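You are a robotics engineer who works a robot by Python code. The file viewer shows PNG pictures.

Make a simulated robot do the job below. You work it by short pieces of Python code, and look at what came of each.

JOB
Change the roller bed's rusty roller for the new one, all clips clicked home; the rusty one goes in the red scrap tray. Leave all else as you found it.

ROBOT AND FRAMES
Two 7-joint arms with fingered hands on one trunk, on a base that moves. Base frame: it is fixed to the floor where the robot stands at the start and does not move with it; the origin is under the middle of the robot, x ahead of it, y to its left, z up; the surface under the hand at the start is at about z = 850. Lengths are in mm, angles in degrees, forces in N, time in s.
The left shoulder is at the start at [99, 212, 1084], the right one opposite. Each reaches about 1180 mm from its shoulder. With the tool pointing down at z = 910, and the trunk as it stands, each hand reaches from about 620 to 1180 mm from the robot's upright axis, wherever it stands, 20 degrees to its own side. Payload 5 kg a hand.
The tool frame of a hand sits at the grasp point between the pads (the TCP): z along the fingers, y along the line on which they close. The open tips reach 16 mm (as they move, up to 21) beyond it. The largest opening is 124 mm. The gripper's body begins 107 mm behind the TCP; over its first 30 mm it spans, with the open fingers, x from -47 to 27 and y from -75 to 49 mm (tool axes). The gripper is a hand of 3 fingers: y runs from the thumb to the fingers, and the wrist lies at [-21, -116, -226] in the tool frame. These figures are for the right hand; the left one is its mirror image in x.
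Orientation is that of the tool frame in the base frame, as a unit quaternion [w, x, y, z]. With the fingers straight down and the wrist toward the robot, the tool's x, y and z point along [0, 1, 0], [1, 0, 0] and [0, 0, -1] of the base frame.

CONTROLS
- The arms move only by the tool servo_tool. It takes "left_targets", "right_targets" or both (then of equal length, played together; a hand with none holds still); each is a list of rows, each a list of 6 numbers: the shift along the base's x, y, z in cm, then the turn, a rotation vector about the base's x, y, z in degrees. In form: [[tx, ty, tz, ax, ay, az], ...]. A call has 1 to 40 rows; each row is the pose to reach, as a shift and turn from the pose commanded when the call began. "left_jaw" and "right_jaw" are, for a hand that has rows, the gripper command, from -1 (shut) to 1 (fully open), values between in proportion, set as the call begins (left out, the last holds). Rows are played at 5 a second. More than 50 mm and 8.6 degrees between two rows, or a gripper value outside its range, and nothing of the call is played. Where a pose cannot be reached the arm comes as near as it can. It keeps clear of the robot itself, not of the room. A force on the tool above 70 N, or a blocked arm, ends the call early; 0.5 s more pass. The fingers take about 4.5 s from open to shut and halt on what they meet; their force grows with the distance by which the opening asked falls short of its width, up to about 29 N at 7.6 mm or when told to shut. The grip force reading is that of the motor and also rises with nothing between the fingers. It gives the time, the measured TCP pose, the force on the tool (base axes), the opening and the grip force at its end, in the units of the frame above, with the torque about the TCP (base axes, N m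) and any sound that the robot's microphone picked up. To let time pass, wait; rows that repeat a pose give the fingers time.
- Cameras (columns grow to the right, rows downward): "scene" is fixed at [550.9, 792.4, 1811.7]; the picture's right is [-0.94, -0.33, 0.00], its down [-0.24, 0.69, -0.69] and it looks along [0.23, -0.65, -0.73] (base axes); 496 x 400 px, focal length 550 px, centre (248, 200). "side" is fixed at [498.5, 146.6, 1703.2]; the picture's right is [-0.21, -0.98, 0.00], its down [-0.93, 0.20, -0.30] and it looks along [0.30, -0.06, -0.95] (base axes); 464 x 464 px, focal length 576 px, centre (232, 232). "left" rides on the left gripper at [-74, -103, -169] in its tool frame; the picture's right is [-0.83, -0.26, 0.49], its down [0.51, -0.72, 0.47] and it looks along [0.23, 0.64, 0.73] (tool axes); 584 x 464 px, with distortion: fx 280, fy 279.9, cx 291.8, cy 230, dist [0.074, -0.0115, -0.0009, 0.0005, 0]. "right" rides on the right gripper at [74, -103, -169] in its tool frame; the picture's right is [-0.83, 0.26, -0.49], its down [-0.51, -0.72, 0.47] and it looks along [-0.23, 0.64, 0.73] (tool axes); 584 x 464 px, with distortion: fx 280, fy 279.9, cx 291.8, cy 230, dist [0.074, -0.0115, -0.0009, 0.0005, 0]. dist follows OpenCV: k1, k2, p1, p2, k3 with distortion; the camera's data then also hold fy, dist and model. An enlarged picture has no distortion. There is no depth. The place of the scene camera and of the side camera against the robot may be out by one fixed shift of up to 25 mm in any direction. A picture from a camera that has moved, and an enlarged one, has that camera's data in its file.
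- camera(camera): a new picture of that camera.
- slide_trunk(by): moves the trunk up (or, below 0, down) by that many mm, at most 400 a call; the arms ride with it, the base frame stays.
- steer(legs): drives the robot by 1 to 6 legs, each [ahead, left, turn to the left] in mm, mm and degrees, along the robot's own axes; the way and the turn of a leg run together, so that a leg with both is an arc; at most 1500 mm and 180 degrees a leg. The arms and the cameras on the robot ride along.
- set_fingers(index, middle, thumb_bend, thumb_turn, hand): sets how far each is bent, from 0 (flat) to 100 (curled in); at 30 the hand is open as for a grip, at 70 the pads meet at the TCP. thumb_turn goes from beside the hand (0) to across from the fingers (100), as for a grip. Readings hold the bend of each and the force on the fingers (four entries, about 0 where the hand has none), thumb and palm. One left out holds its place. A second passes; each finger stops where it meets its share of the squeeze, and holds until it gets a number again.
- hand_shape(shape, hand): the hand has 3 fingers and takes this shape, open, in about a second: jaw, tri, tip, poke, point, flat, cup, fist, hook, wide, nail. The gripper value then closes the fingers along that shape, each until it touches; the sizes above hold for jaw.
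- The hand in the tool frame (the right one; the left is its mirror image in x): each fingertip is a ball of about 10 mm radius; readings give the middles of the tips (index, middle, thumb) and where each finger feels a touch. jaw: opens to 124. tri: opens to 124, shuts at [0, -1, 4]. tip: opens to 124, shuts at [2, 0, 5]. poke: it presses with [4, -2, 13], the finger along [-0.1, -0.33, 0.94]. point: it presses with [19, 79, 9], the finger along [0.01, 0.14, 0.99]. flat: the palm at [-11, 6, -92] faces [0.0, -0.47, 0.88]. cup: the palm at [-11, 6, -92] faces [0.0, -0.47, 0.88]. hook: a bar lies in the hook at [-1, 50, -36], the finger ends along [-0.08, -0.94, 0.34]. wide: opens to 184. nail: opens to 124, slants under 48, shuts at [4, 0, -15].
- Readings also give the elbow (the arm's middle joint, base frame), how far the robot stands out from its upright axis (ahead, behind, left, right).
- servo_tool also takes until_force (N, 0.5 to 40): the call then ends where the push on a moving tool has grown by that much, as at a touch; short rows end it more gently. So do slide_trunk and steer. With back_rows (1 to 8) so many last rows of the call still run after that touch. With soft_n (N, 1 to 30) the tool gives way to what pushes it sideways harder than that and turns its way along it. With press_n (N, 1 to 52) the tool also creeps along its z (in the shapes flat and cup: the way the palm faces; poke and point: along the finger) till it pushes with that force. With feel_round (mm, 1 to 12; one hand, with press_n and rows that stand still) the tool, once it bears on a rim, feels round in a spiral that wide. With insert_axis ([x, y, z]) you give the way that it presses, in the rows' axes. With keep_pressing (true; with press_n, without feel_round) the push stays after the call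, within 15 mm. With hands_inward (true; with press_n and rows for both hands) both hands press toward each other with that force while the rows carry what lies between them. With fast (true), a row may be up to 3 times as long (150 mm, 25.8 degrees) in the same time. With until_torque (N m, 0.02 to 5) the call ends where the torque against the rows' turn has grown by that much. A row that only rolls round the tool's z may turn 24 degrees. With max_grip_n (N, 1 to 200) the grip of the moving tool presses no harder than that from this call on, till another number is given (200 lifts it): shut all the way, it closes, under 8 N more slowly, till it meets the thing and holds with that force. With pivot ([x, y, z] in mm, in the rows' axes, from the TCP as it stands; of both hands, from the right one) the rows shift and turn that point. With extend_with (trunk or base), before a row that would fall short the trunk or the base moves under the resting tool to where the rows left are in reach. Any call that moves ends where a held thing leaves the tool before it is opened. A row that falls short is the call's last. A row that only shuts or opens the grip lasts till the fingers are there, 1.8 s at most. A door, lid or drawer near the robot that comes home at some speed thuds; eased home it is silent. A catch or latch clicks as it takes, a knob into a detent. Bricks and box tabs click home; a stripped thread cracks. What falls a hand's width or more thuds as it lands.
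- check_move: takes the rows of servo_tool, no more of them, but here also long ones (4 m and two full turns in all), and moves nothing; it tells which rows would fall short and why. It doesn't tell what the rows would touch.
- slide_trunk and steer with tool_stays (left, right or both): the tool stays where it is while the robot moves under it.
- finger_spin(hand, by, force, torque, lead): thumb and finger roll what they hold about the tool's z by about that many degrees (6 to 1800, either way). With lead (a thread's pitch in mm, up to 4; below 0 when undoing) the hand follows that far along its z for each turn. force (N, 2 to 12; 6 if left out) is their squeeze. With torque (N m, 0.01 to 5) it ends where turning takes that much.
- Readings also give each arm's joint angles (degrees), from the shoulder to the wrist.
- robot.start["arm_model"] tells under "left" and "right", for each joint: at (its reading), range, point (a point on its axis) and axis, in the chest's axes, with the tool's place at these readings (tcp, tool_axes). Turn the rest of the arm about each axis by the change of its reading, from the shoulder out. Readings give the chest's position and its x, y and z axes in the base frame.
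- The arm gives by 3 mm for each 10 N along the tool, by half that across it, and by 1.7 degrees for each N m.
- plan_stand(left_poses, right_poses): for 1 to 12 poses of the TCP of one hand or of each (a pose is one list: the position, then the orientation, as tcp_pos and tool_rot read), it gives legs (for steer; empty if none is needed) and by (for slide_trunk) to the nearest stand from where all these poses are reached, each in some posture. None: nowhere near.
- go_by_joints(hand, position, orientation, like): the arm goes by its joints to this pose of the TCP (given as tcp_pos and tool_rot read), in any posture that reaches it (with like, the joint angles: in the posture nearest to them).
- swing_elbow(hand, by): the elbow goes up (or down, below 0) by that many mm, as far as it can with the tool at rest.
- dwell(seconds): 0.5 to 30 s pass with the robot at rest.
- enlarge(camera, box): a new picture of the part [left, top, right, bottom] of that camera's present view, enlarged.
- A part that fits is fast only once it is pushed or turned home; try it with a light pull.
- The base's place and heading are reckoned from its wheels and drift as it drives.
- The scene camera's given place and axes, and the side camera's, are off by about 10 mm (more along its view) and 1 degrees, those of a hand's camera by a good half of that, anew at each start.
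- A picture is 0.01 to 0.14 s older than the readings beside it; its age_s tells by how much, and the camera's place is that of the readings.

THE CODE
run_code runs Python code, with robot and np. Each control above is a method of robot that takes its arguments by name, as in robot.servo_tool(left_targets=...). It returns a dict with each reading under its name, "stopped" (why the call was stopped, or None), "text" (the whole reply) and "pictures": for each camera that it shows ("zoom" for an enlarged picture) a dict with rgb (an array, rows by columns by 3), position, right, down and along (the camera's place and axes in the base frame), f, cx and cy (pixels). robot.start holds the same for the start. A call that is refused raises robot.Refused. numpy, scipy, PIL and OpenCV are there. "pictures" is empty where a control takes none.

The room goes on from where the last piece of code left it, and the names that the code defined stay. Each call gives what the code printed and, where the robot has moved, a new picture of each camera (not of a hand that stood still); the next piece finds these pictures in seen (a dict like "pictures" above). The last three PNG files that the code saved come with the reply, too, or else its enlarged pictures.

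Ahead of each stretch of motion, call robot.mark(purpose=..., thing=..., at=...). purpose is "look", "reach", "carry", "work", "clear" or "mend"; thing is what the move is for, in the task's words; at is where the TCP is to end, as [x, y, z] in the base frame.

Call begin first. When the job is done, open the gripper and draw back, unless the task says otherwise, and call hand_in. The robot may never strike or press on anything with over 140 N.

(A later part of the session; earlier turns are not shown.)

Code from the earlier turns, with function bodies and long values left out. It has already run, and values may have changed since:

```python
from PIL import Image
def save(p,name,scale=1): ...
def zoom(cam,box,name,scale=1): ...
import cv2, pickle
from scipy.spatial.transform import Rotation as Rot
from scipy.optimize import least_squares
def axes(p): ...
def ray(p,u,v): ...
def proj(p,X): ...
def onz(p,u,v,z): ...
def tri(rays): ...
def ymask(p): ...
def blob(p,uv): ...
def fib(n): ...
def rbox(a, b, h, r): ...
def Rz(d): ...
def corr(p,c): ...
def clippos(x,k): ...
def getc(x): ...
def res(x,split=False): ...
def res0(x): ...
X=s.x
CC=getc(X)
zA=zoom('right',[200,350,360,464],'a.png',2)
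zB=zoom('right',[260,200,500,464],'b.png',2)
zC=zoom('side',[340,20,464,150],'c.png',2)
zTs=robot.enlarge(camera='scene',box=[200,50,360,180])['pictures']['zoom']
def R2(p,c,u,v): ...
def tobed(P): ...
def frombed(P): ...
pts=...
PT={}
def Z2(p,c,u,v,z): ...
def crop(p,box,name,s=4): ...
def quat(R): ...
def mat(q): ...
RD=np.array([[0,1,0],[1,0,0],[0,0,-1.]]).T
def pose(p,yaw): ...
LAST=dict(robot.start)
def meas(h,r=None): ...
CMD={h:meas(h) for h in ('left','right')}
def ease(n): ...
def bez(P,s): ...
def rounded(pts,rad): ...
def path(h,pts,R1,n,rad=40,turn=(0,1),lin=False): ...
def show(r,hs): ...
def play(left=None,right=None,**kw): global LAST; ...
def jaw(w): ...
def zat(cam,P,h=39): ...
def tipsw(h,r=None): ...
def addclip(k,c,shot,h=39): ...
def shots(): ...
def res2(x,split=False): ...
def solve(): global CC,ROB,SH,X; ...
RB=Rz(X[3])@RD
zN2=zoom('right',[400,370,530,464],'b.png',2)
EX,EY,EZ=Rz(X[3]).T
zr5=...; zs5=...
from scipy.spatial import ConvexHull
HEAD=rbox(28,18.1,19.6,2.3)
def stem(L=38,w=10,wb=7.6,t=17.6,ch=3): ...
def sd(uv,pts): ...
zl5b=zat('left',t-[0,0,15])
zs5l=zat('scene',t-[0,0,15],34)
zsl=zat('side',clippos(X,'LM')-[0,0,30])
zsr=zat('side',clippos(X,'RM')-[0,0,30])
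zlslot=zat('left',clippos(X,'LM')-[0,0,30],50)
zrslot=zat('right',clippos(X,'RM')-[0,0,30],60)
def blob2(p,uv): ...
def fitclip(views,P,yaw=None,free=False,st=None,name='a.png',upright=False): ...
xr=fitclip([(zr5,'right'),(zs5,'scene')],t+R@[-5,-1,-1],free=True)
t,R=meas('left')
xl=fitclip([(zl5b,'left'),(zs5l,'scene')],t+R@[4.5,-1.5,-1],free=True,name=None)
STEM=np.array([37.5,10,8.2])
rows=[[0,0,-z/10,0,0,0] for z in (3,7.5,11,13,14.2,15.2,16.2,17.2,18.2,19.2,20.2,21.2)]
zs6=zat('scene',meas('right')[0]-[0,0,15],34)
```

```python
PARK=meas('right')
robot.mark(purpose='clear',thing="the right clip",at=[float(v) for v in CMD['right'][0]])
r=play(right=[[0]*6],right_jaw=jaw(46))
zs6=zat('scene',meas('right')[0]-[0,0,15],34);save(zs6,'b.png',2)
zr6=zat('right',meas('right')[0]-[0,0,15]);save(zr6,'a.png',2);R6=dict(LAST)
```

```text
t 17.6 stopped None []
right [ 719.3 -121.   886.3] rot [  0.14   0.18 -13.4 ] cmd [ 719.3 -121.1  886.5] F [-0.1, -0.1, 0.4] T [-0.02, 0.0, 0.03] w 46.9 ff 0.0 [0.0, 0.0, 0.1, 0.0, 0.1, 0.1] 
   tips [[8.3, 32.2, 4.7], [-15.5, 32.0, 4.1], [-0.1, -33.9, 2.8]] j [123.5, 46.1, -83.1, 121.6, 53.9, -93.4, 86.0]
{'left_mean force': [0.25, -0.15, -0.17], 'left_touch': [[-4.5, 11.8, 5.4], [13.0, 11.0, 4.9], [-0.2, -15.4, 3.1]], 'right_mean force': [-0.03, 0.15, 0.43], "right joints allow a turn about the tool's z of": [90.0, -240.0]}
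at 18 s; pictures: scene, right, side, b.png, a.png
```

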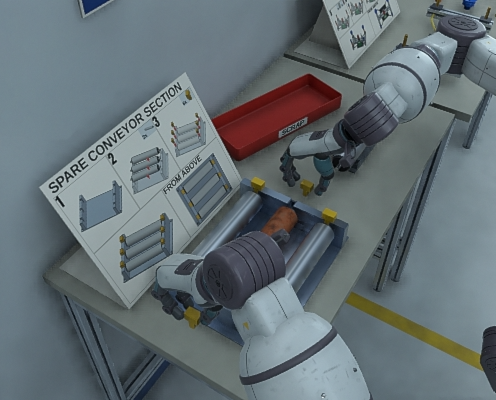

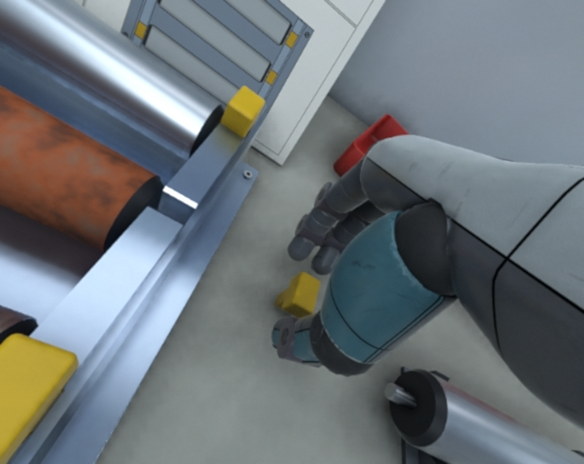

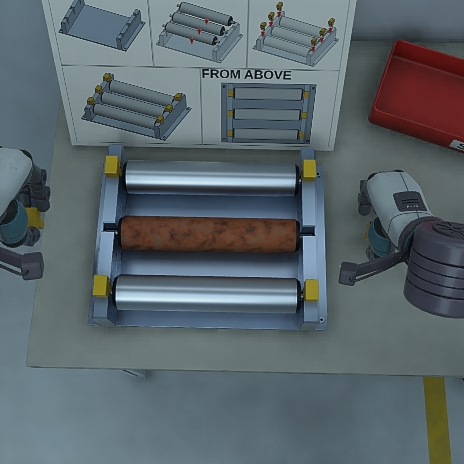

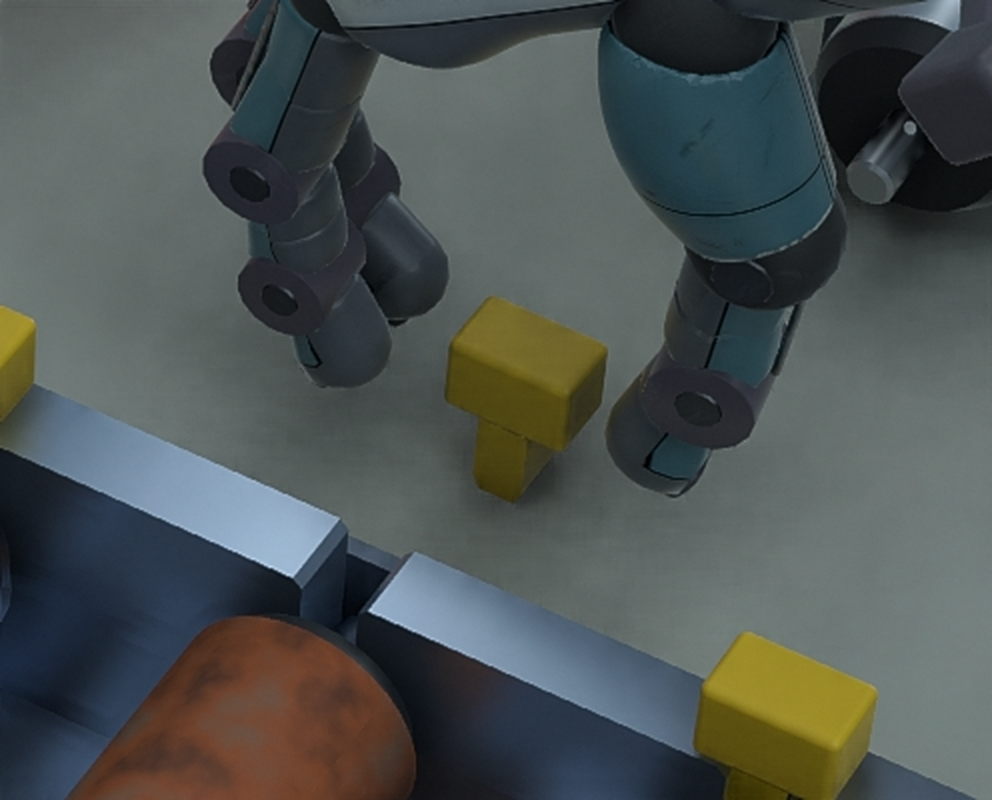

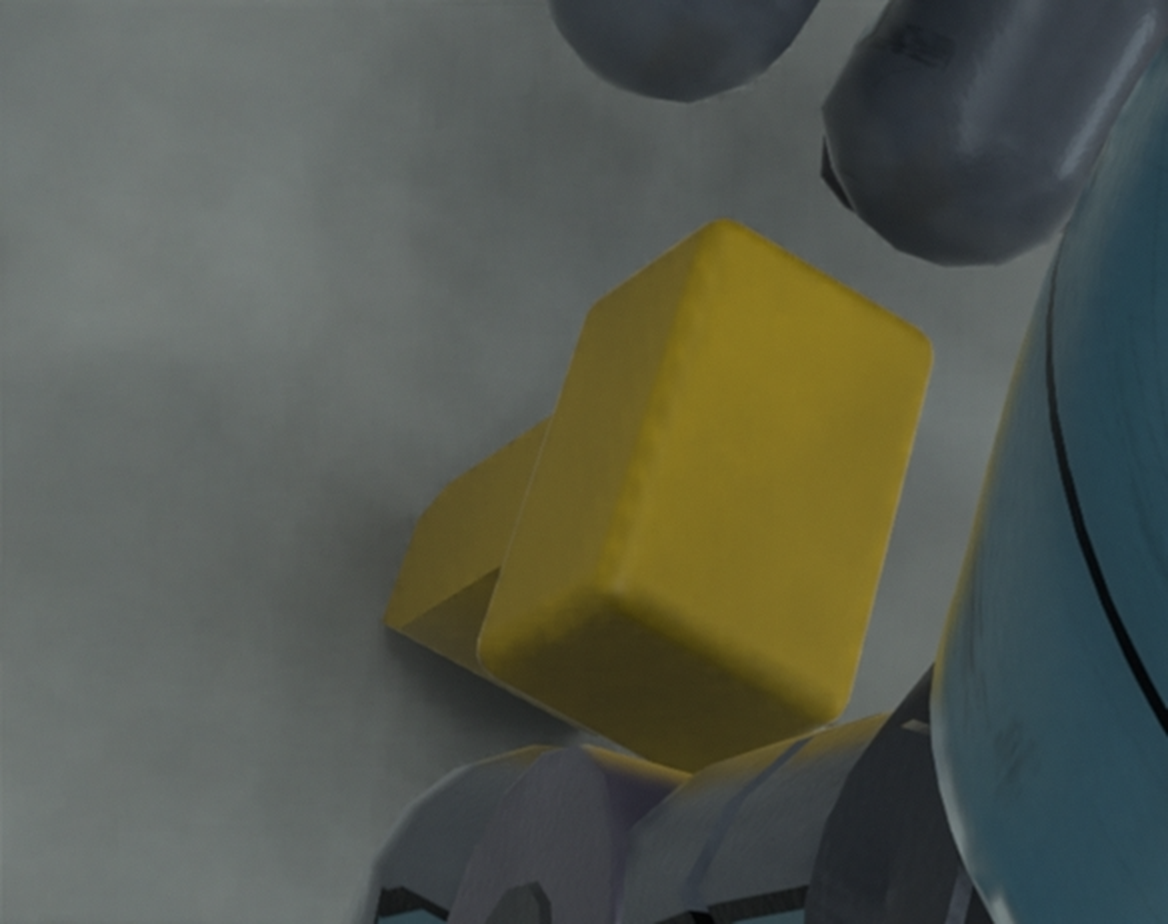

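```python
t,R=meas('right')
xpark=fitclip([(zr6,'right'),(zs6,'scene')],t+R@[-5.5,-1,0],free=True,upright=True,name=None);print(R.T@(xpark[:3]+xpark[9:12]-t))
gO=frombed([0.8,2,-45.5])
hov=gO+[0,0,38]
rr=path('right',[CMD['right'][0]*[1,1,0]+[0,0,985],gO*[1,1,0]+[0,0,985],hov],RB,14,rad=[50,40])
full=rr+[list(np.array(rr[-1])+[0,0,-3.8,0,0,0])]
c=robot.check_move(right_targets=full);print(c['text'])
if c['text'].startswith('every row'):
    robot.mark(purpose='reach',thing="the rusty roller",at=[float(v) for v in gO])
    r=play(right=rr,right_jaw=jaw(65))
    if not r['stopped']:
        CMD['right']=((CMD['right'][0]+meas('right')[0])/2,CMD['right'][1])
        r=play(right=path('right',[gO],None,4,lin=True),until_force=5)
    z=zoom('right',[210,190,400,410],'a.png',2)
    z=zoom('left',[420,60,584,260],'b.png',2)
```

```text
top [ 718.01 -128.33  884.22] bed [  16.14 -246.63  -55.74] tilt [-0.    0.   -1.05] stem [36.76  9.07  8.37] off [ 0.67  0.13  0.02 -0.66 -0.14 -0.04]
[-7.16  1.06  2.04]
every row is in reach
right fingertips at the last pose, as now bent (base frame): [[795.0, 118.0, 888.0], [789.0, 95.0, 889.0], [729.0, 125.0, 889.0]]
t 20.7 stopped None []
right [762.8 116.9 930. ] rot [ -0.07  -0.09 -13.49] cmd [761.5  116.94 932.45] F [0.4, 0.5, -0.1] T [-0.01, -0.01, -0.01] w 62.7 ff 0.1 [0.0, 0.0, 0.1, 0.0, 0.0, 0.0] 
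   tips [[9.6, 41.7, 5.2], [-15.5, 41.4, 4.8], [0.6, -43.5, 3.0]] j [128.2, 16.1, -83.6, 100.4, 55.8, -100.1, 92.5]
{'left_touch': [[-3.1, 14.1, 4.3], [14.2, 12.3, 5.3], [0.6, -15.7, 3.3]], "right joints allow a turn about the tool's z of": [110.0, -240.0]}
t 22.9 stopped stopped in row 4 (right hand): the force on the tool changed by as much as was asked; the commanded pose now lies on the row's line, as far along as the tool got []
right [761.3 118.  897.6] rot [ -0.12  -0.34 -13.65] cmd [761.3 118.  897.6] F [-4.2, 1.4, 1.5] T [-0.1, -0.11, -0.01] w 62.8 ff 0.3 [0.1, 5.3, 0.0, 0.0, 0.0, 0.0] 
   tips [[9.6, 41.7, 5.2], [-16.0, 40.3, 5.1], [0.6, -43.5, 3.0]] j [126.3, 16.1, -85.4, 101.1, 53.6, -98.9, 94.1]
{'left_touch': [[-4.2, 12.4, 4.8], [14.0, 12.7, 4.5], [0.1, -15.8, 2.8]], 'right_touch': [None, [-15.9, 66.1, -5.2], None], "right joints allow a turn about the tool's z of": [110.0, -240.0], 'stopped in row 4 (right hand)': "the force on the tool changed by as much as was asked; the commanded pose now lies on the row's line, as far along as the tool got"}
at 23 s; pictures: scene, right, side, a.png, b.png
```

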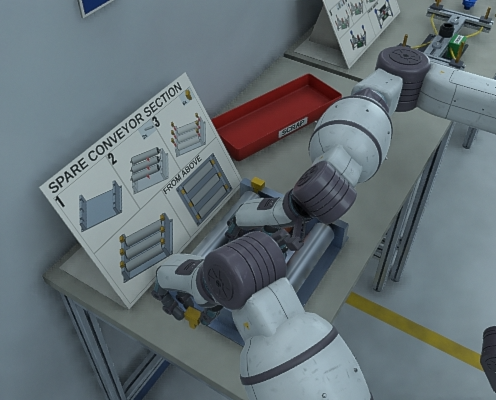

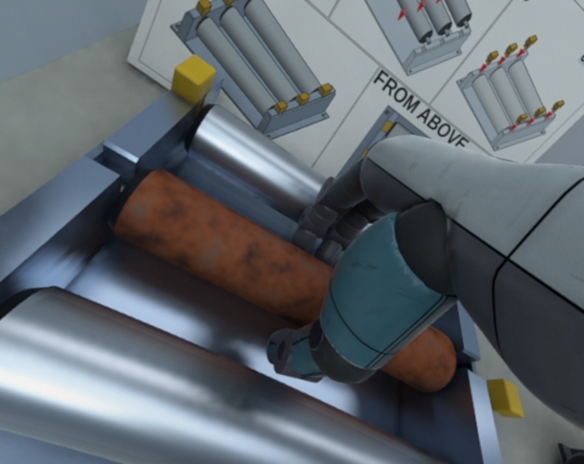

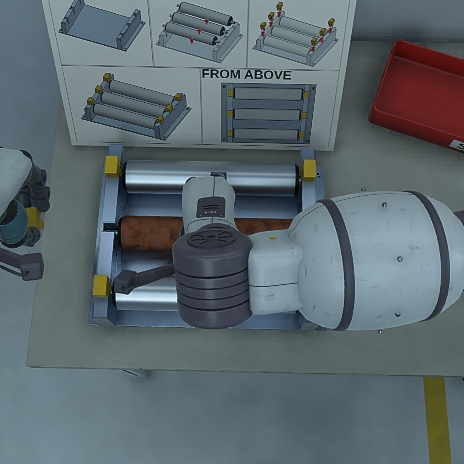

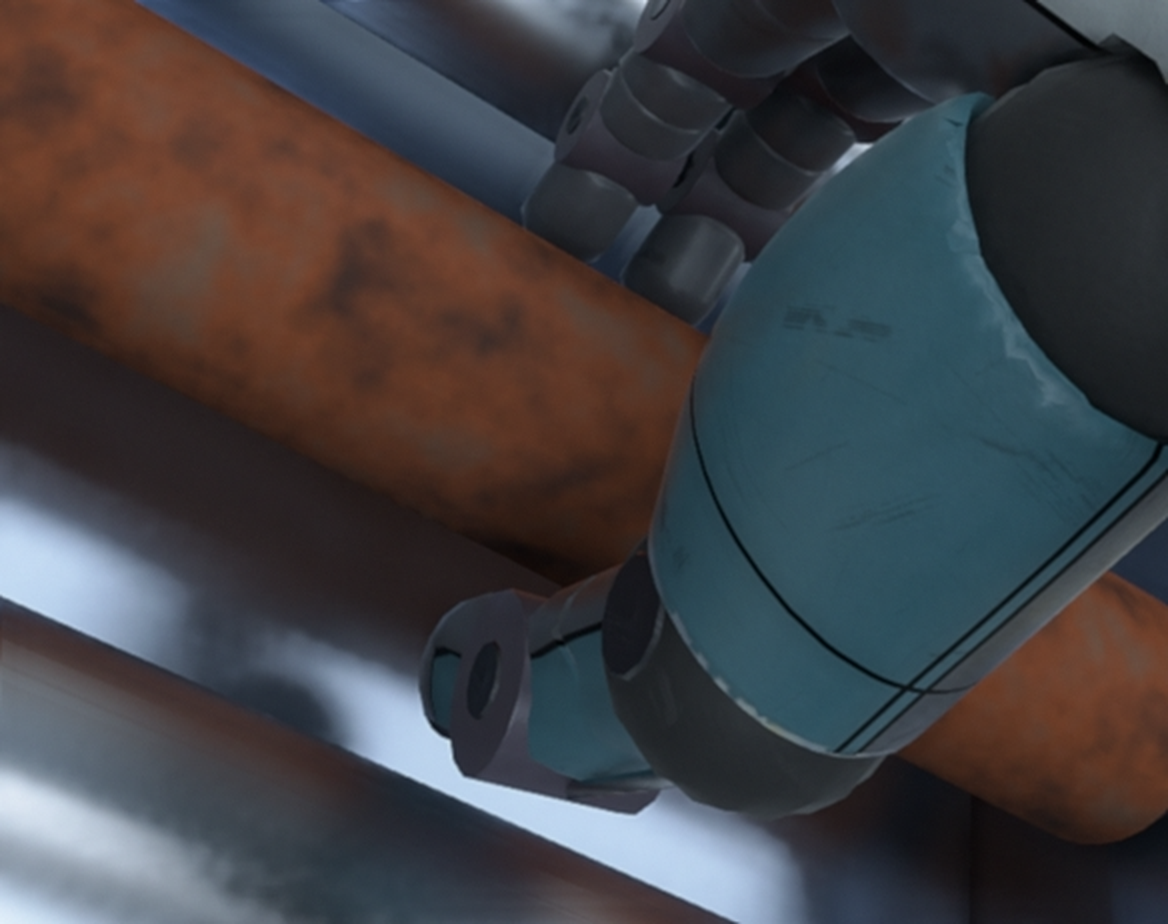

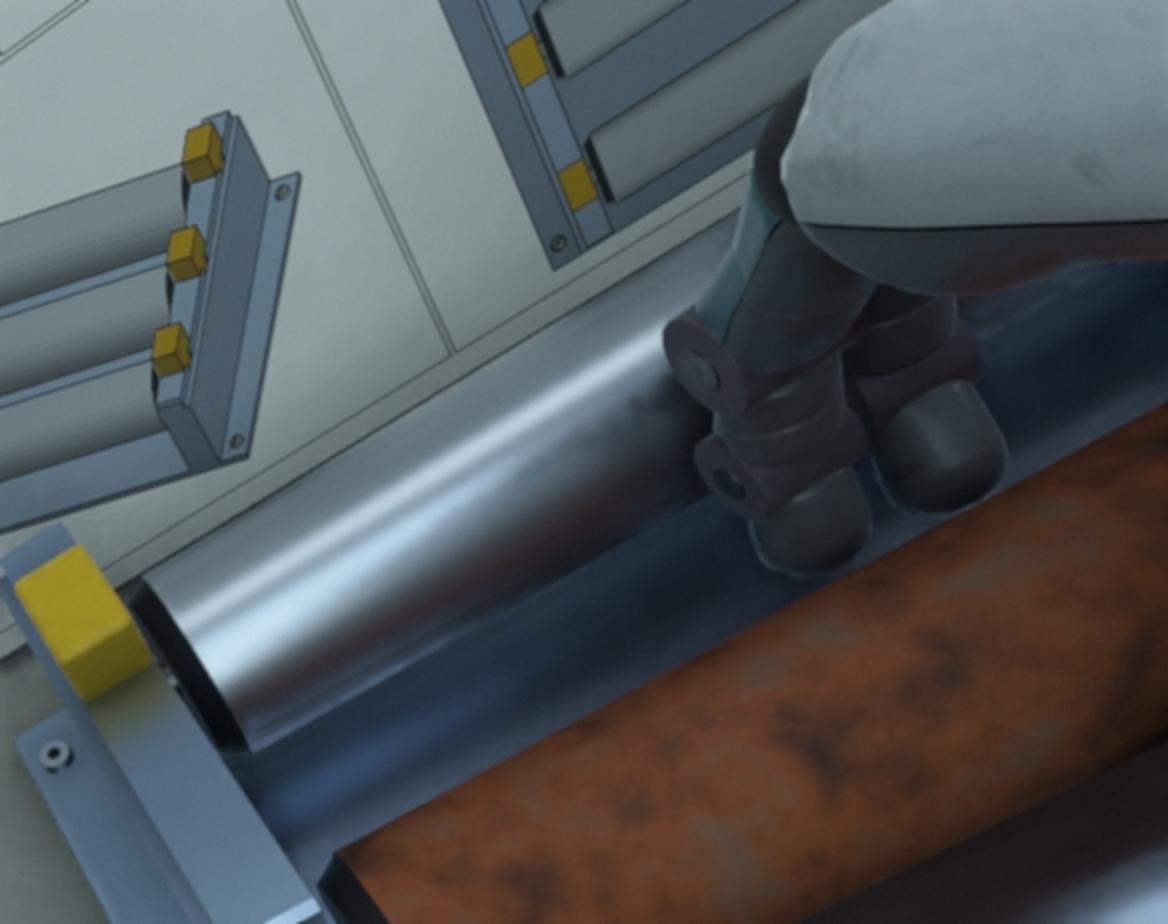

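```python
g=CMD['right'][0]+[0,0,-3]-0.8*EY
robot.mark(purpose='reach',thing="the rusty roller",at=[float(v) for v in g])
r=play(right=path('right',[g],None,1)*5,right_jaw=-1,max_grip_n=29)
GO=meas('right');R7=dict(LAST)
zoL=zat('right',frombed([0,130,-45]),60);zoR=zat('right',frombed([0,-130,-45]),60)
save(zoL,'a.png');save(zoR,'b.png')
```

```text
t 24.5 stopped None []
right [762.1 116.8 893.7] rot [ -0.07  -0.09 -13.49] cmd [761.11 117.22 894.6 ] F [-0.3, 0.3, 0.1] T [-0.01, -0.01, 0.0] w 44.8 ff 29.2 [14.0, 7.7, 0.1, 0.0, 22.2, 0.0] 
   tips [[7.6, 30.0, 5.5], [-16.5, 29.9, 3.9], [0.1, -33.4, 2.8]] j [126.0, 16.4, -85.4, 101.1, 53.5, -98.6, 93.9]
{'left_mean force': [-0.24, -0.04, -0.09], 'left_touch': [[-3.8, 12.7, 5.3], [13.4, 11.7, 5.6], [0.3, -15.8, 2.9]], 'right_mean force': [0.32, -0.07, -0.02], 'right_touch': [[7.6, 22.6, 4.0], [-16.1, 23.4, 4.1], [0.1, -25.9, 3.2]], "right joints allow a turn about the tool's z of": [110.0, -240.0]}
at 25 s; pictures: scene, right, side, a.png, b.png
```

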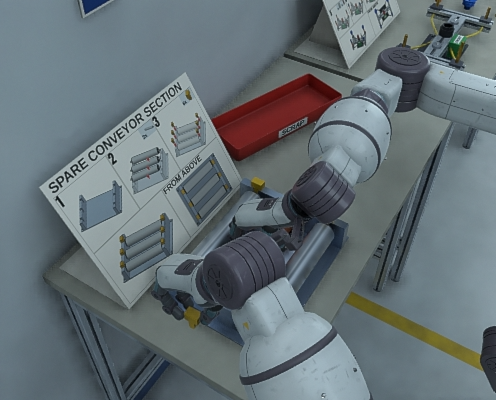

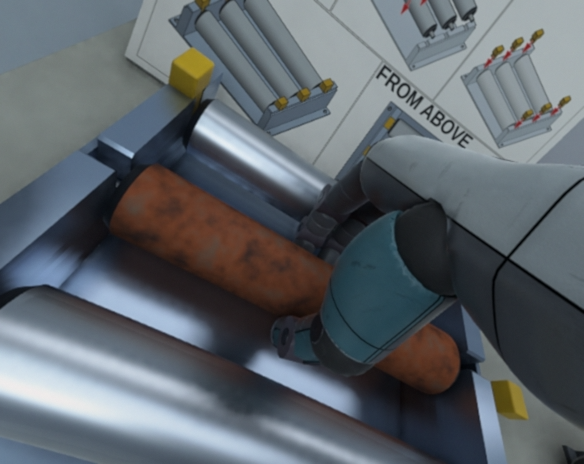

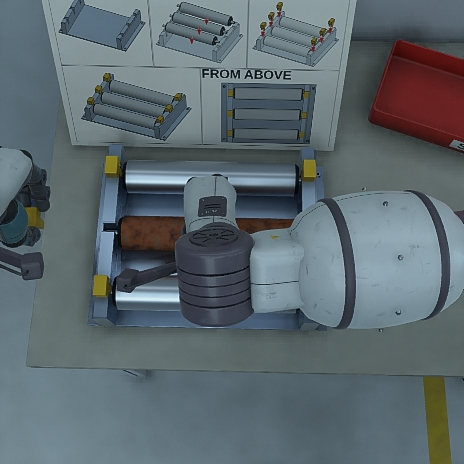

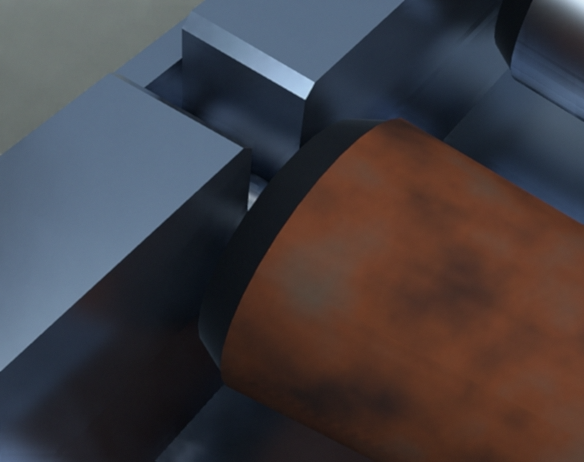

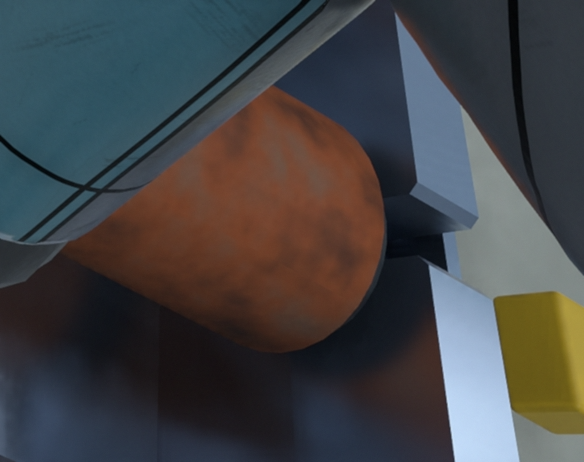

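```python
pts['new axle end'].append((zN2,'right',282,470));pts['tray far-right top']=[(zTs,'scene',670,133),(zB,'right',851,662)]
for k,v in pts.items():
    P,e=tri([R2(*a) for a in v]);PT[k]=P;print(k,P,np.array(e),tobed(P))
zt=PT['tray near-left top'][2]
TC=np.array([PT['tray near-left top'],Z2(zC,'side',452,148,zt),Z2(zB,'right',851,662,zt),Z2(zB,'right',762,877,zt)]);print(TC,TC.mean(0))
d=TC[0]+TC[1]-TC[2]-TC[3];tyaw=np.degrees(np.arctan2(-d[0],d[1]));print(tyaw)
u=CMD['right'][0]+[0,0,42]
robot.mark(purpose='carry',thing="the rusty roller",at=[float(v) for v in u])
r=play(right=path('right',[u],None,6,lin=True),until_force=20)
```

```text
plate corner top [675.08 315.74 854.96] [0.22 0.42 0.41] [-129.9   174.93  -85.  ]
rail top in [667.19 275.08 922.14] [0.11 0.5  0.59] [-128.02  133.56  -17.82]
rail top out [671.17 292.49 922.41] [0.02 0.48 0.48] [-128.25  151.41  -17.55]
new axle end [ 662.59 -203.47  877.01] [0.93 0.68 0.62 0.89] [ -20.07 -332.69  -62.94]
new cap ctr [ 658.48 -221.24  877.94] [0.12 0.48 0.53] [ -19.89 -350.92  -62.01]
cradle corner [ 619.23 -231.01  854.48] [0.28 0.28] [ -55.74 -369.64  -85.47]
tray near-left top [ 907.4  -179.42  895.5 ] [0.3  0.61 0.81] [ 212.24 -251.79  -44.45]
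tray near-left bot [ 907.65 -181.48  852.25] [0.35 0.95 0.88] [ 212.97 -253.74  -87.71]
tray far-right top [ 827.55 -572.42  885.44] [3.42 3.42] [ 226.95 -652.56  -54.51]
tray far-right floor [ 824.24 -560.46  850.5 ] [0.23 0.23] [ 220.92 -641.71  -89.46]
[[ 907.4  -179.42  895.5 ]
 [1018.43 -251.    895.5 ]
 [ 819.65 -553.16  895.5 ]
 [ 711.8  -483.86  895.5 ]] [ 864.32 -366.86  895.5 ]
-33.02915198739303
t 26.6 stopped None []
right [760.8 117.3 936.3] rot [ -0.07  -0.09 -13.49] cmd [761.11 117.22 936.6 ] F [-0.1, -0.2, -5.7] T [0.02, 0.0, 0.01] w 41.3 ff 28.8 [16.5, 9.7, 0.0, 0.0, 26.1, 0.0] 
   tips [[9.0, 29.0, 4.5], [-15.3, 29.7, 3.4], [-0.4, -34.4, 3.6]] j [128.4, 16.0, -83.2, 100.5, 56.1, -100.5, 92.5]
{'left_touch': [[-4.2, 11.8, 5.0], [13.9, 12.3, 4.8], [-0.1, -16.4, 3.1]], 'right_touch': [[9.5, 22.9, 4.0], [-14.8, 23.2, 3.2], [0.2, -25.5, 3.0]], "right joints allow a turn about the tool's z of": [110.0, -240.0]}
at 27 s; pictures: scene, right, side
```

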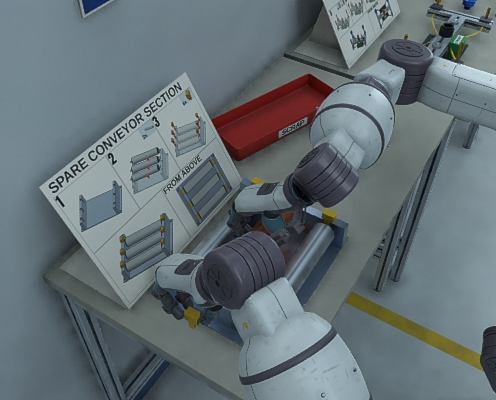

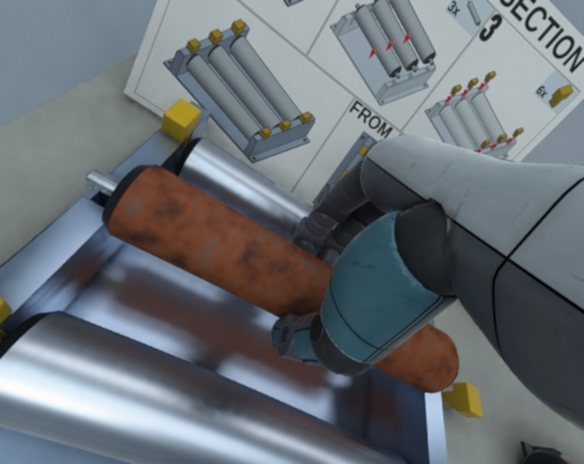

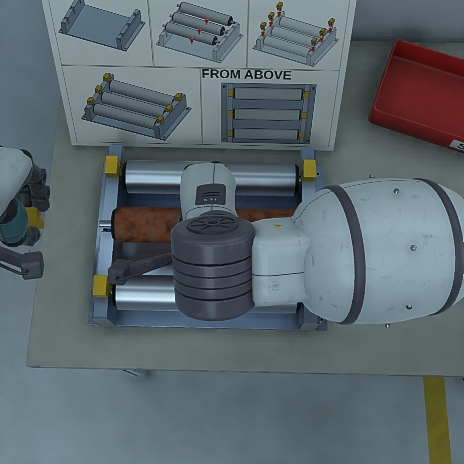

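```python
RT=Rz(tyaw)@RD;TX,TY,_=Rz(tyaw).T
tc=TC.mean(0)-4*TX+2*TY;tc[2]=932
rr=path('right',[CMD['right'][0]*[1,1,0]+[0,0,988],frombed([45,-300,48]),tc*[1,1,0]+[0,0,985],tc],RT,22,rad=[25,120,45],turn=(0.35,0.9))
c=robot.check_move(right_targets=rr+[list(np.array(rr[-1])+[0,0,-5.5,0,0,0])]);print(c['text'])
print(np.linalg.norm(np.diff(np.array(rr)[:,:3],axis=0),axis=1).max())
if c['text'].startswith('every row'):
    robot.mark(purpose='carry',thing="the rusty roller, to the red scrap tray",at=[float(tc[0]),float(tc[1]),878.])
    r=play(right=rr)
    zt1=zoom('scene',[200,50,360,180],'a.png',2)
    zt2=zoom('side',[340,20,464,150],'b.png',2)
```

```text
every row is in reach
right fingertips at the last pose, as now bent (base frame): [[891.0, -372.0, 871.0], [879.0, -393.0, 872.0], [833.0, -345.0, 874.0]]
4.209141091685125
t 32.0 stopped None []
right [ 863.6 -363.9  930.9] rot [ -0.25   0.26 -32.93] cmd [ 862.06 -363.    932.  ] F [0.0, -0.4, -6.9] T [0.02, -0.01, -0.01] w 41.0 ff 29.1 [16.5, 9.6, 0.0, 0.1, 26.0, 0.0] 
   tips [[9.0, 29.0, 4.5], [-15.3, 29.7, 3.4], [-0.4, -34.4, 3.6]] j [125.6, 54.6, -80.2, 96.4, 55.2, -88.6, 72.0]
{'left_touch': [[-5.3, 12.3, 5.3], [13.6, 11.3, 4.8], [-0.4, -16.1, 3.2]], 'right_touch': [[8.2, 23.1, 4.6], [-14.1, 23.0, 4.2], [0.4, -26.8, 3.0]], "right joints allow a turn about the tool's z of": [130.0, -190.0]}
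at 32 s; pictures: scene, right, side, a.png, b.png
```

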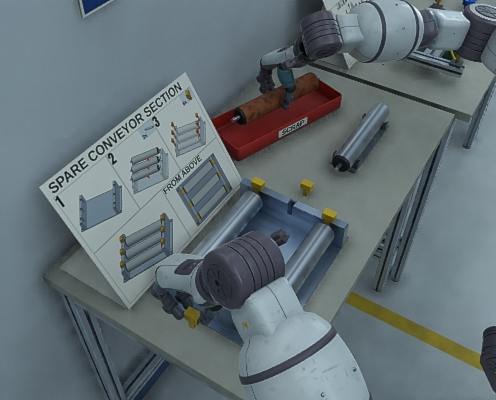

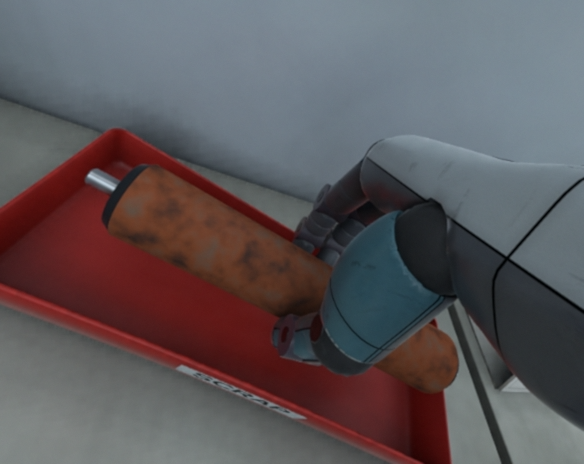

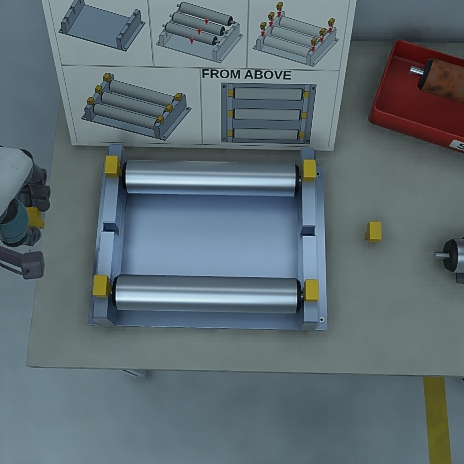

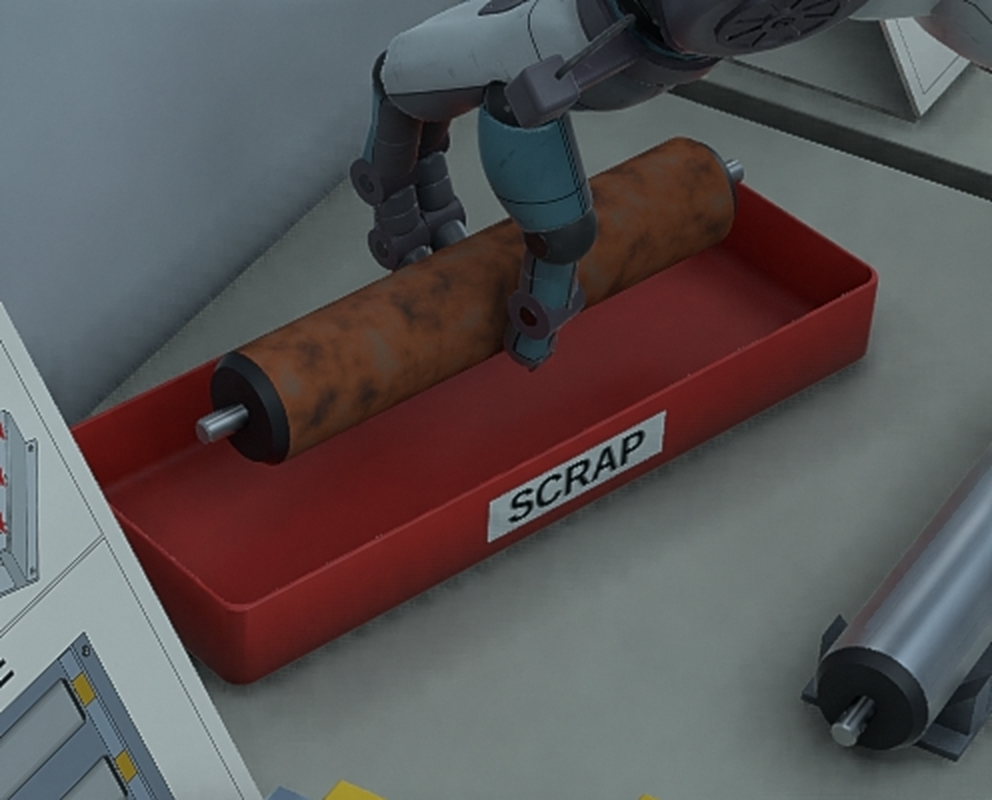

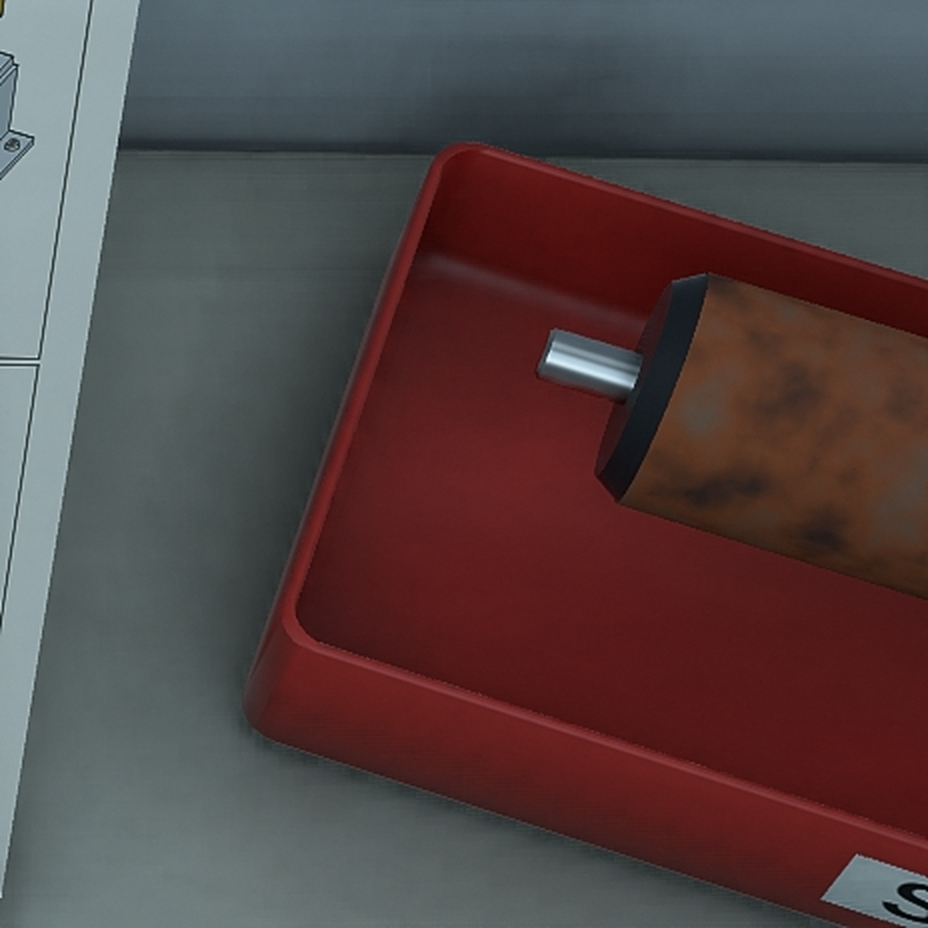

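```python
t,R=meas('right');pr=corr(seen['right'],CC['right'])
def tt(P): return (Rz(tyaw).T@(P-t))
print('far-left',tt(tri([ray(pr,114,129),R2(zt2,'side',452,148)])[0]))
for n,a in [('near rim',(zt1,'scene',560,443)),('near-right',(zt1,'scene',876,274)),('near rim',(zt2,'side',700,768)),('far rim',(zt2,'side',800,246)),('far rim',(zt1,'scene',150,391))]:
    print(n,tt(Z2(*a,895)))
print('axle',tt(tri([ray(pr,89,177),R2(zt2,'side',545,353),R2(zt1,'scene',204,431)])[0]))
zN3=zoom('scene',[318,92,408,178],'a.png',2)
zN4=robot.enlarge(camera='side',box=[384,210,464,290])['pictures']['zoom']
zpk=zat('side',xpark[:3]);zpk2=zat('scene',xpark[:3],34)
xp2=fitclip([(zr6,'right'),(zpk2,'scene'),(zpk,'side')],xpark[:3],free=True,upright=True,name='b.png')
```

```text
far-left [ 66.74 179.15 -35.47]
near rim [-64.84   6.92 -35.9 ]
near-right [ -61.5  -184.44  -35.9 ]
near rim [-64.78  85.71 -35.9 ]
far rim [ 71.29  98.16 -35.9 ]
far rim [ 70.71 122.06 -35.9 ]
axle [ -4.22 148.44   1.  ]
top [ 717.8  -127.94  884.06] bed [  15.86 -246.3   -55.89] tilt [-0.   -0.   -1.01] stem [36.73  8.97  8.36] off [ 0.83 -0.19  0.28 -0.61 -0.46  0.32 -0.22  0.65 -0.59]
at 32 s; pictures: a.png, b.png
```

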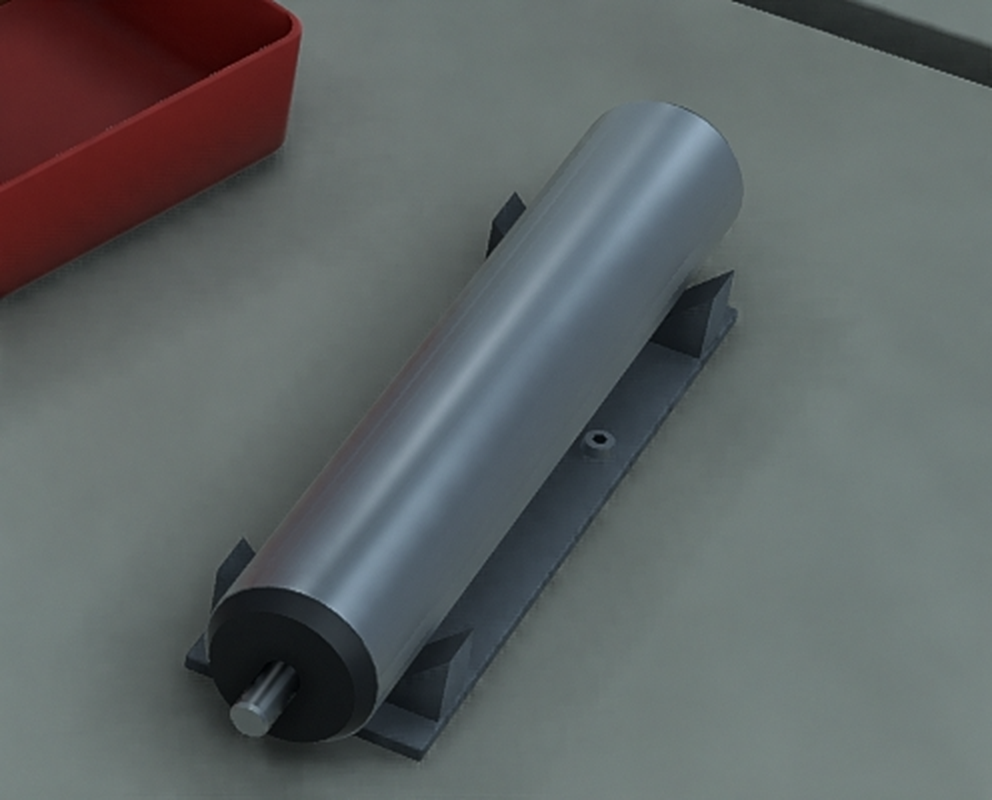

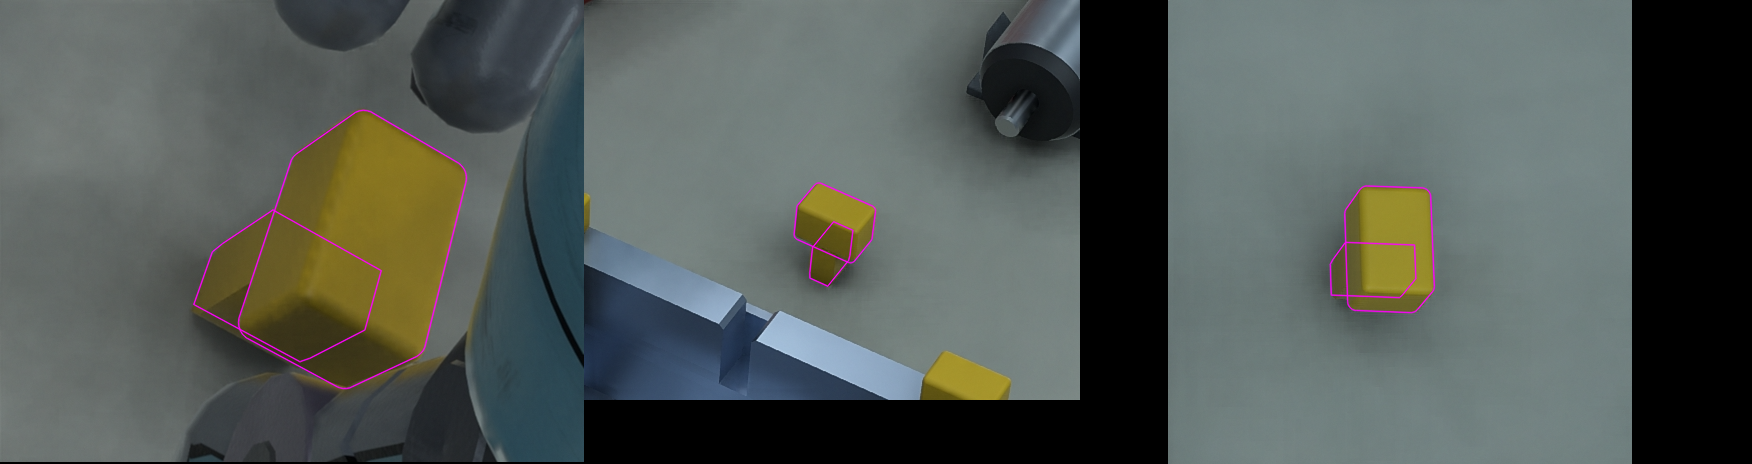

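```python
robot.mark(purpose='carry',thing="the rusty roller, into the red scrap tray",at=[float(tc[0]),float(tc[1]),877.])
rows=[[0,0,-z/10,0,0,0] for z in (5,10,15,20,25,30,35,40,45,49,52,54,56,58,60,62)]
r=play(right=rows,until_force=5)
```

```text
t 35.5 stopped stopped in row 15 (right hand): the force on the tool changed by as much as was asked; the commanded pose now lies on the row's line, as far along as the tool got []
right [ 861.1 -365.3  878.2] rot [ -0.3    0.16 -32.77] cmd [ 861.1 -365.3  878.2] F [-0.2, 0.4, -3.8] T [-0.03, 0.04, -0.01] w 40.6 ff 28.5 [16.7, 9.4, 0.0, 0.1, 26.3, 0.1] 
   tips [[9.0, 29.0, 4.5], [-16.0, 29.3, 5.6], [-0.4, -34.4, 3.6]] j [121.9, 55.3, -81.5, 97.1, 52.7, -85.1, 74.3]
{'left_touch': [[-4.7, 12.5, 5.1], [14.1, 12.4, 4.5], [0.3, -16.1, 3.3]], 'right_touch': [[8.5, 23.2, 4.6], [-15.0, 23.1, 4.0], [-0.2, -25.9, 3.5]], "right joints allow a turn about the tool's z of": [120.0, -210.0], 'stopped in row 15 (right hand)': "the force on the tool changed by as much as was asked; the commanded pose now lies on the row's line, as far along as the tool got"}
at 35 s; pictures: scene, right, side
```

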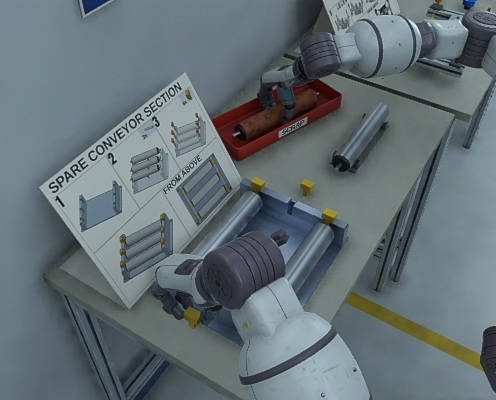

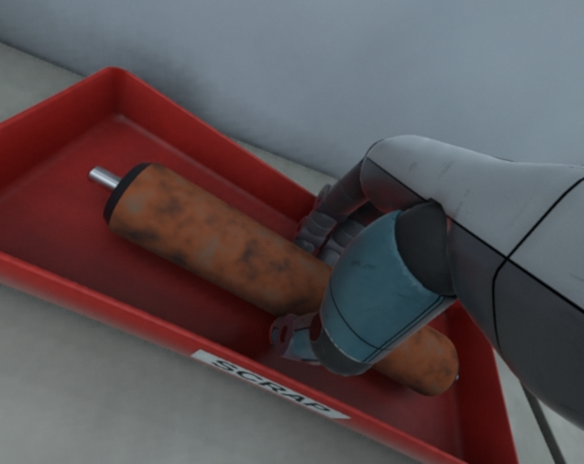

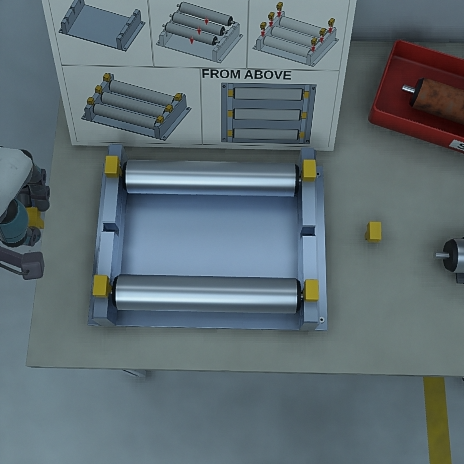

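```python
from scipy.ndimage import map_coordinates
def rollR(x): return Rz(x[3])@Rot.from_euler('x',x[4],degrees=True).as_matrix()
def roll_samples(x,dim,o):
    # returns list of (radius idx, angle, axial idx/frac, sign, tangent type)
    rb,Lb,rc,Lc,ra,La=dim;ol=rollR(x).T@(o-x[:3]);D=np.hypot(ol[0],ol[2]);a0=np.arctan2(ol[2],ol[0]);S=[]
    for sg in(1,-1):
        for f in np.linspace(-.98,.98,50): S.append((0,a0+sg*np.arccos(rb/D),1,f,0))
        for e in(1,-1):
            for f in np.linspace(Lc/La+.01,.99,6): S.append((4,a0+sg*np.arccos(ra/D),5,e*f,0))
        for a in np.linspace(0,2*np.pi,48,endpoint=False): S+= [(0,a,1,sg,1),(2,a,3,sg,1)]
        for a in np.linspace(0,2*np.pi,12,endpoint=False): S.append((4,a,5,sg,1))
    S=np.array(S);P=roll_local(S,dim)[0];d=ol-P;d/=np.linalg.norm(d,axis=1)[:,None];vis=np.ones(len(S),bool)
    for s in np.r_[np.arange(.5,10,.5),np.arange(10,150,3)]:
        Q=P+d*s;rr=np.hypot(Q[:,0],Q[:,2]);ay=abs(Q[:,1])
        vis&=~(rr<np.interp(ay,[0,Lb,Lc,Lc+.01,La,La+.01],[rb,rb,rc,ra,ra,0])-.05)
    return S[vis]
def roll_local(S,dim):
    r=dim[S[:,0].astype(int)];y=dim[S[:,2].astype(int)]*S[:,3];a=S[:,1]
    return np.c_[r*np.cos(a),y,r*np.sin(a)],np.where(S[:,4:5]>0,np.c_[-np.sin(a),0*a,np.cos(a)],[[0,1,0]])
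DIM=np.array([25,125,21,130,5.5,149.])
def fitroll(views,x0,free=False,name='a.png',rng=(14,8,5,3,3),sg0=(6,6,6,3,3),so=.8):
    V=[corr(p,CC[c]) for p,c in views];x0=np.array(x0,float);x=np.r_[x0,DIM,np.zeros(3*len(V))]
    IM=[cv2.GaussianBlur(np.sqrt(np.asarray(q['rgb']).astype('float32'))*16,(0,0),.9) for q in V]
    for w in rng:
        M=[]
        for i,q in enumerate(V):
            xx=x.copy();xx[:3]+=x[11+3*i:14+3*i];S=roll_samples(xx,x[5:11],q['position']);P,T=roll_local(S,x[5:11]);R=rollR(x)
            uv=proj(q,P@R.T+xx[:3]);tv=proj(q,(P+T*.2)@R.T+xx[:3])-uv;n=np.c_[-tv[:,1],tv[:,0]];n/=np.linalg.norm(n,axis=1)[:,None]
            H,W=IM[i].shape[:2];ok=(uv[:,0]>w)&(uv[:,1]>w)&(uv[:,0]<W-w-1)&(uv[:,1]<H-w-1);S,uv,n=S[ok],uv[ok],n[ok]
            ss=np.arange(-w,w+.01,.25);G=uv[:,None]+ss[None,:,None]*n[:,None]
            sm=lambda G:np.stack([map_coordinates(IM[i][...,k],[G[...,1],G[...,0]],order=1,mode='nearest') for k in range(3)],-1)
            g=np.linalg.norm(sm(G+.7*n[:,None])-sm(G-.7*n[:,None]),axis=-1);j=(g*np.exp(-.5*(ss/w)**2)).argmax(1);gm=g[np.arange(len(j)),j]
            ok=(gm>9)&(j>0)&(j<len(ss)-1);M.append((S[ok],(uv+ss[j][:,None]*n)[ok],n[ok]))
        def f(x,raw=False):
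            R=rollR(x);E=[((proj(q,roll_local(S,x[5:11])[0]@R.T+x[:3]+x[11+3*i:14+3*i])-m)*n).sum(1) if len(S) else np.zeros(0) for i,(q,(S,m,n)) in enumerate(zip(V,M))]
            if raw: return E
            e=np.concatenate(E);sc=w/4
            return np.r_[np.sign(e)*sc*np.sqrt(np.log1p((e/sc)**2))*.8,(x[:5]-x0)/sg0,(x[5:11]-DIM)/(2 if free else .01),x[11:]/so]
        s=least_squares(f,x,max_nfev=20);x=s.x
    ims=[]
    for i,q in enumerate(V):
        im=np.ascontiguousarray(q['rgb']).astype('uint8').copy();xx=x.copy();xx[:3]+=x[11+3*i:14+3*i]
        for u,v in proj(q,roll_local(roll_samples(xx,x[5:11],q['position']),x[5:11])[0]@rollR(x).T+xx[:3]):
            if abs(u)<2000 and abs(v)<2000: cv2.circle(im,(int(u*16),int(v*16)),14,(255,0,255),-1,cv2.LINE_AA,4)
        T=np.zeros((464,584,3),'uint8');T[:im.shape[0],:im.shape[1]]=im;ims.append(T)
    if len(ims)>2:
        while len(ims)%3: ims.append(ims[0]*0)
        out=np.vstack([np.hstack(ims[k:k+3]) for k in range(0,len(ims),3)])
    else: out=np.hstack(ims)
    if name: Image.fromarray(out).save(name)
    print('ctr',x[:3],'bed',tobed(x[:3]),'yaw,tilt',x[3:5],'dim',x[5:11],'\n off',x[11:],'med',[round(float(np.median(abs(e))),2) for e in f(x,True)],'sd',np.sqrt(np.diag(np.linalg.inv(s.jac.T@s.jac)))[:5]);return x
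xo=fitroll([(zsl,'side'),(zsr,'side'),(zlslot,'left'),(zrslot,'right'),(zs5,'scene')],[*frombed([0,0,-45.5]),X[3],0],free=True)
DIM=xo[5:11].copy();DIM[4:]=[5.5,149]
c0=PT['new axle end']-149*EY
xn=fitroll([(zN3,'scene'),(zN4,'side'),(zN2,'right'),(zA,'right')],[*c0,X[3],0],free=True,name='b.png',sg0=(6,6,6,3,.1))
```

```text
ctr [759.89 115.33 895.75] bed [ -0.39   0.05 -44.2 ] yaw,tilt [-13.61   0.04] dim [ 24.94 124.03  20.94 129.94   5.39 148.93] 
 off [-0.11  0.08 -0.01 -0.01 -0.19  0.02  0.57 -0.28 -0.15 -0.64  0.15  0.37  0.18  0.25 -0.2 ] med [0.19, 0.18, 0.22, 0.24, 0.16] sd [0.45 0.4  0.88 0.07 0.11]
ctr [ 627.83 -348.22  877.68] bed [ -19.85 -481.55  -62.27] yaw,tilt [-13.58  -0.04] dim [ 24.86 124.19  21.1  130.26   5.55 149.38] 
 off [-0.02 -0.15  0.28  0.1   0.02 -0.14 -0.69 -0.01 -0.5   0.61  0.14  0.37] med [0.27, 0.25, 0.57, 0.25] sd [0.42 0.96 1.05 0.05 0.09]
at 35 s; pictures: a.png, b.png
```

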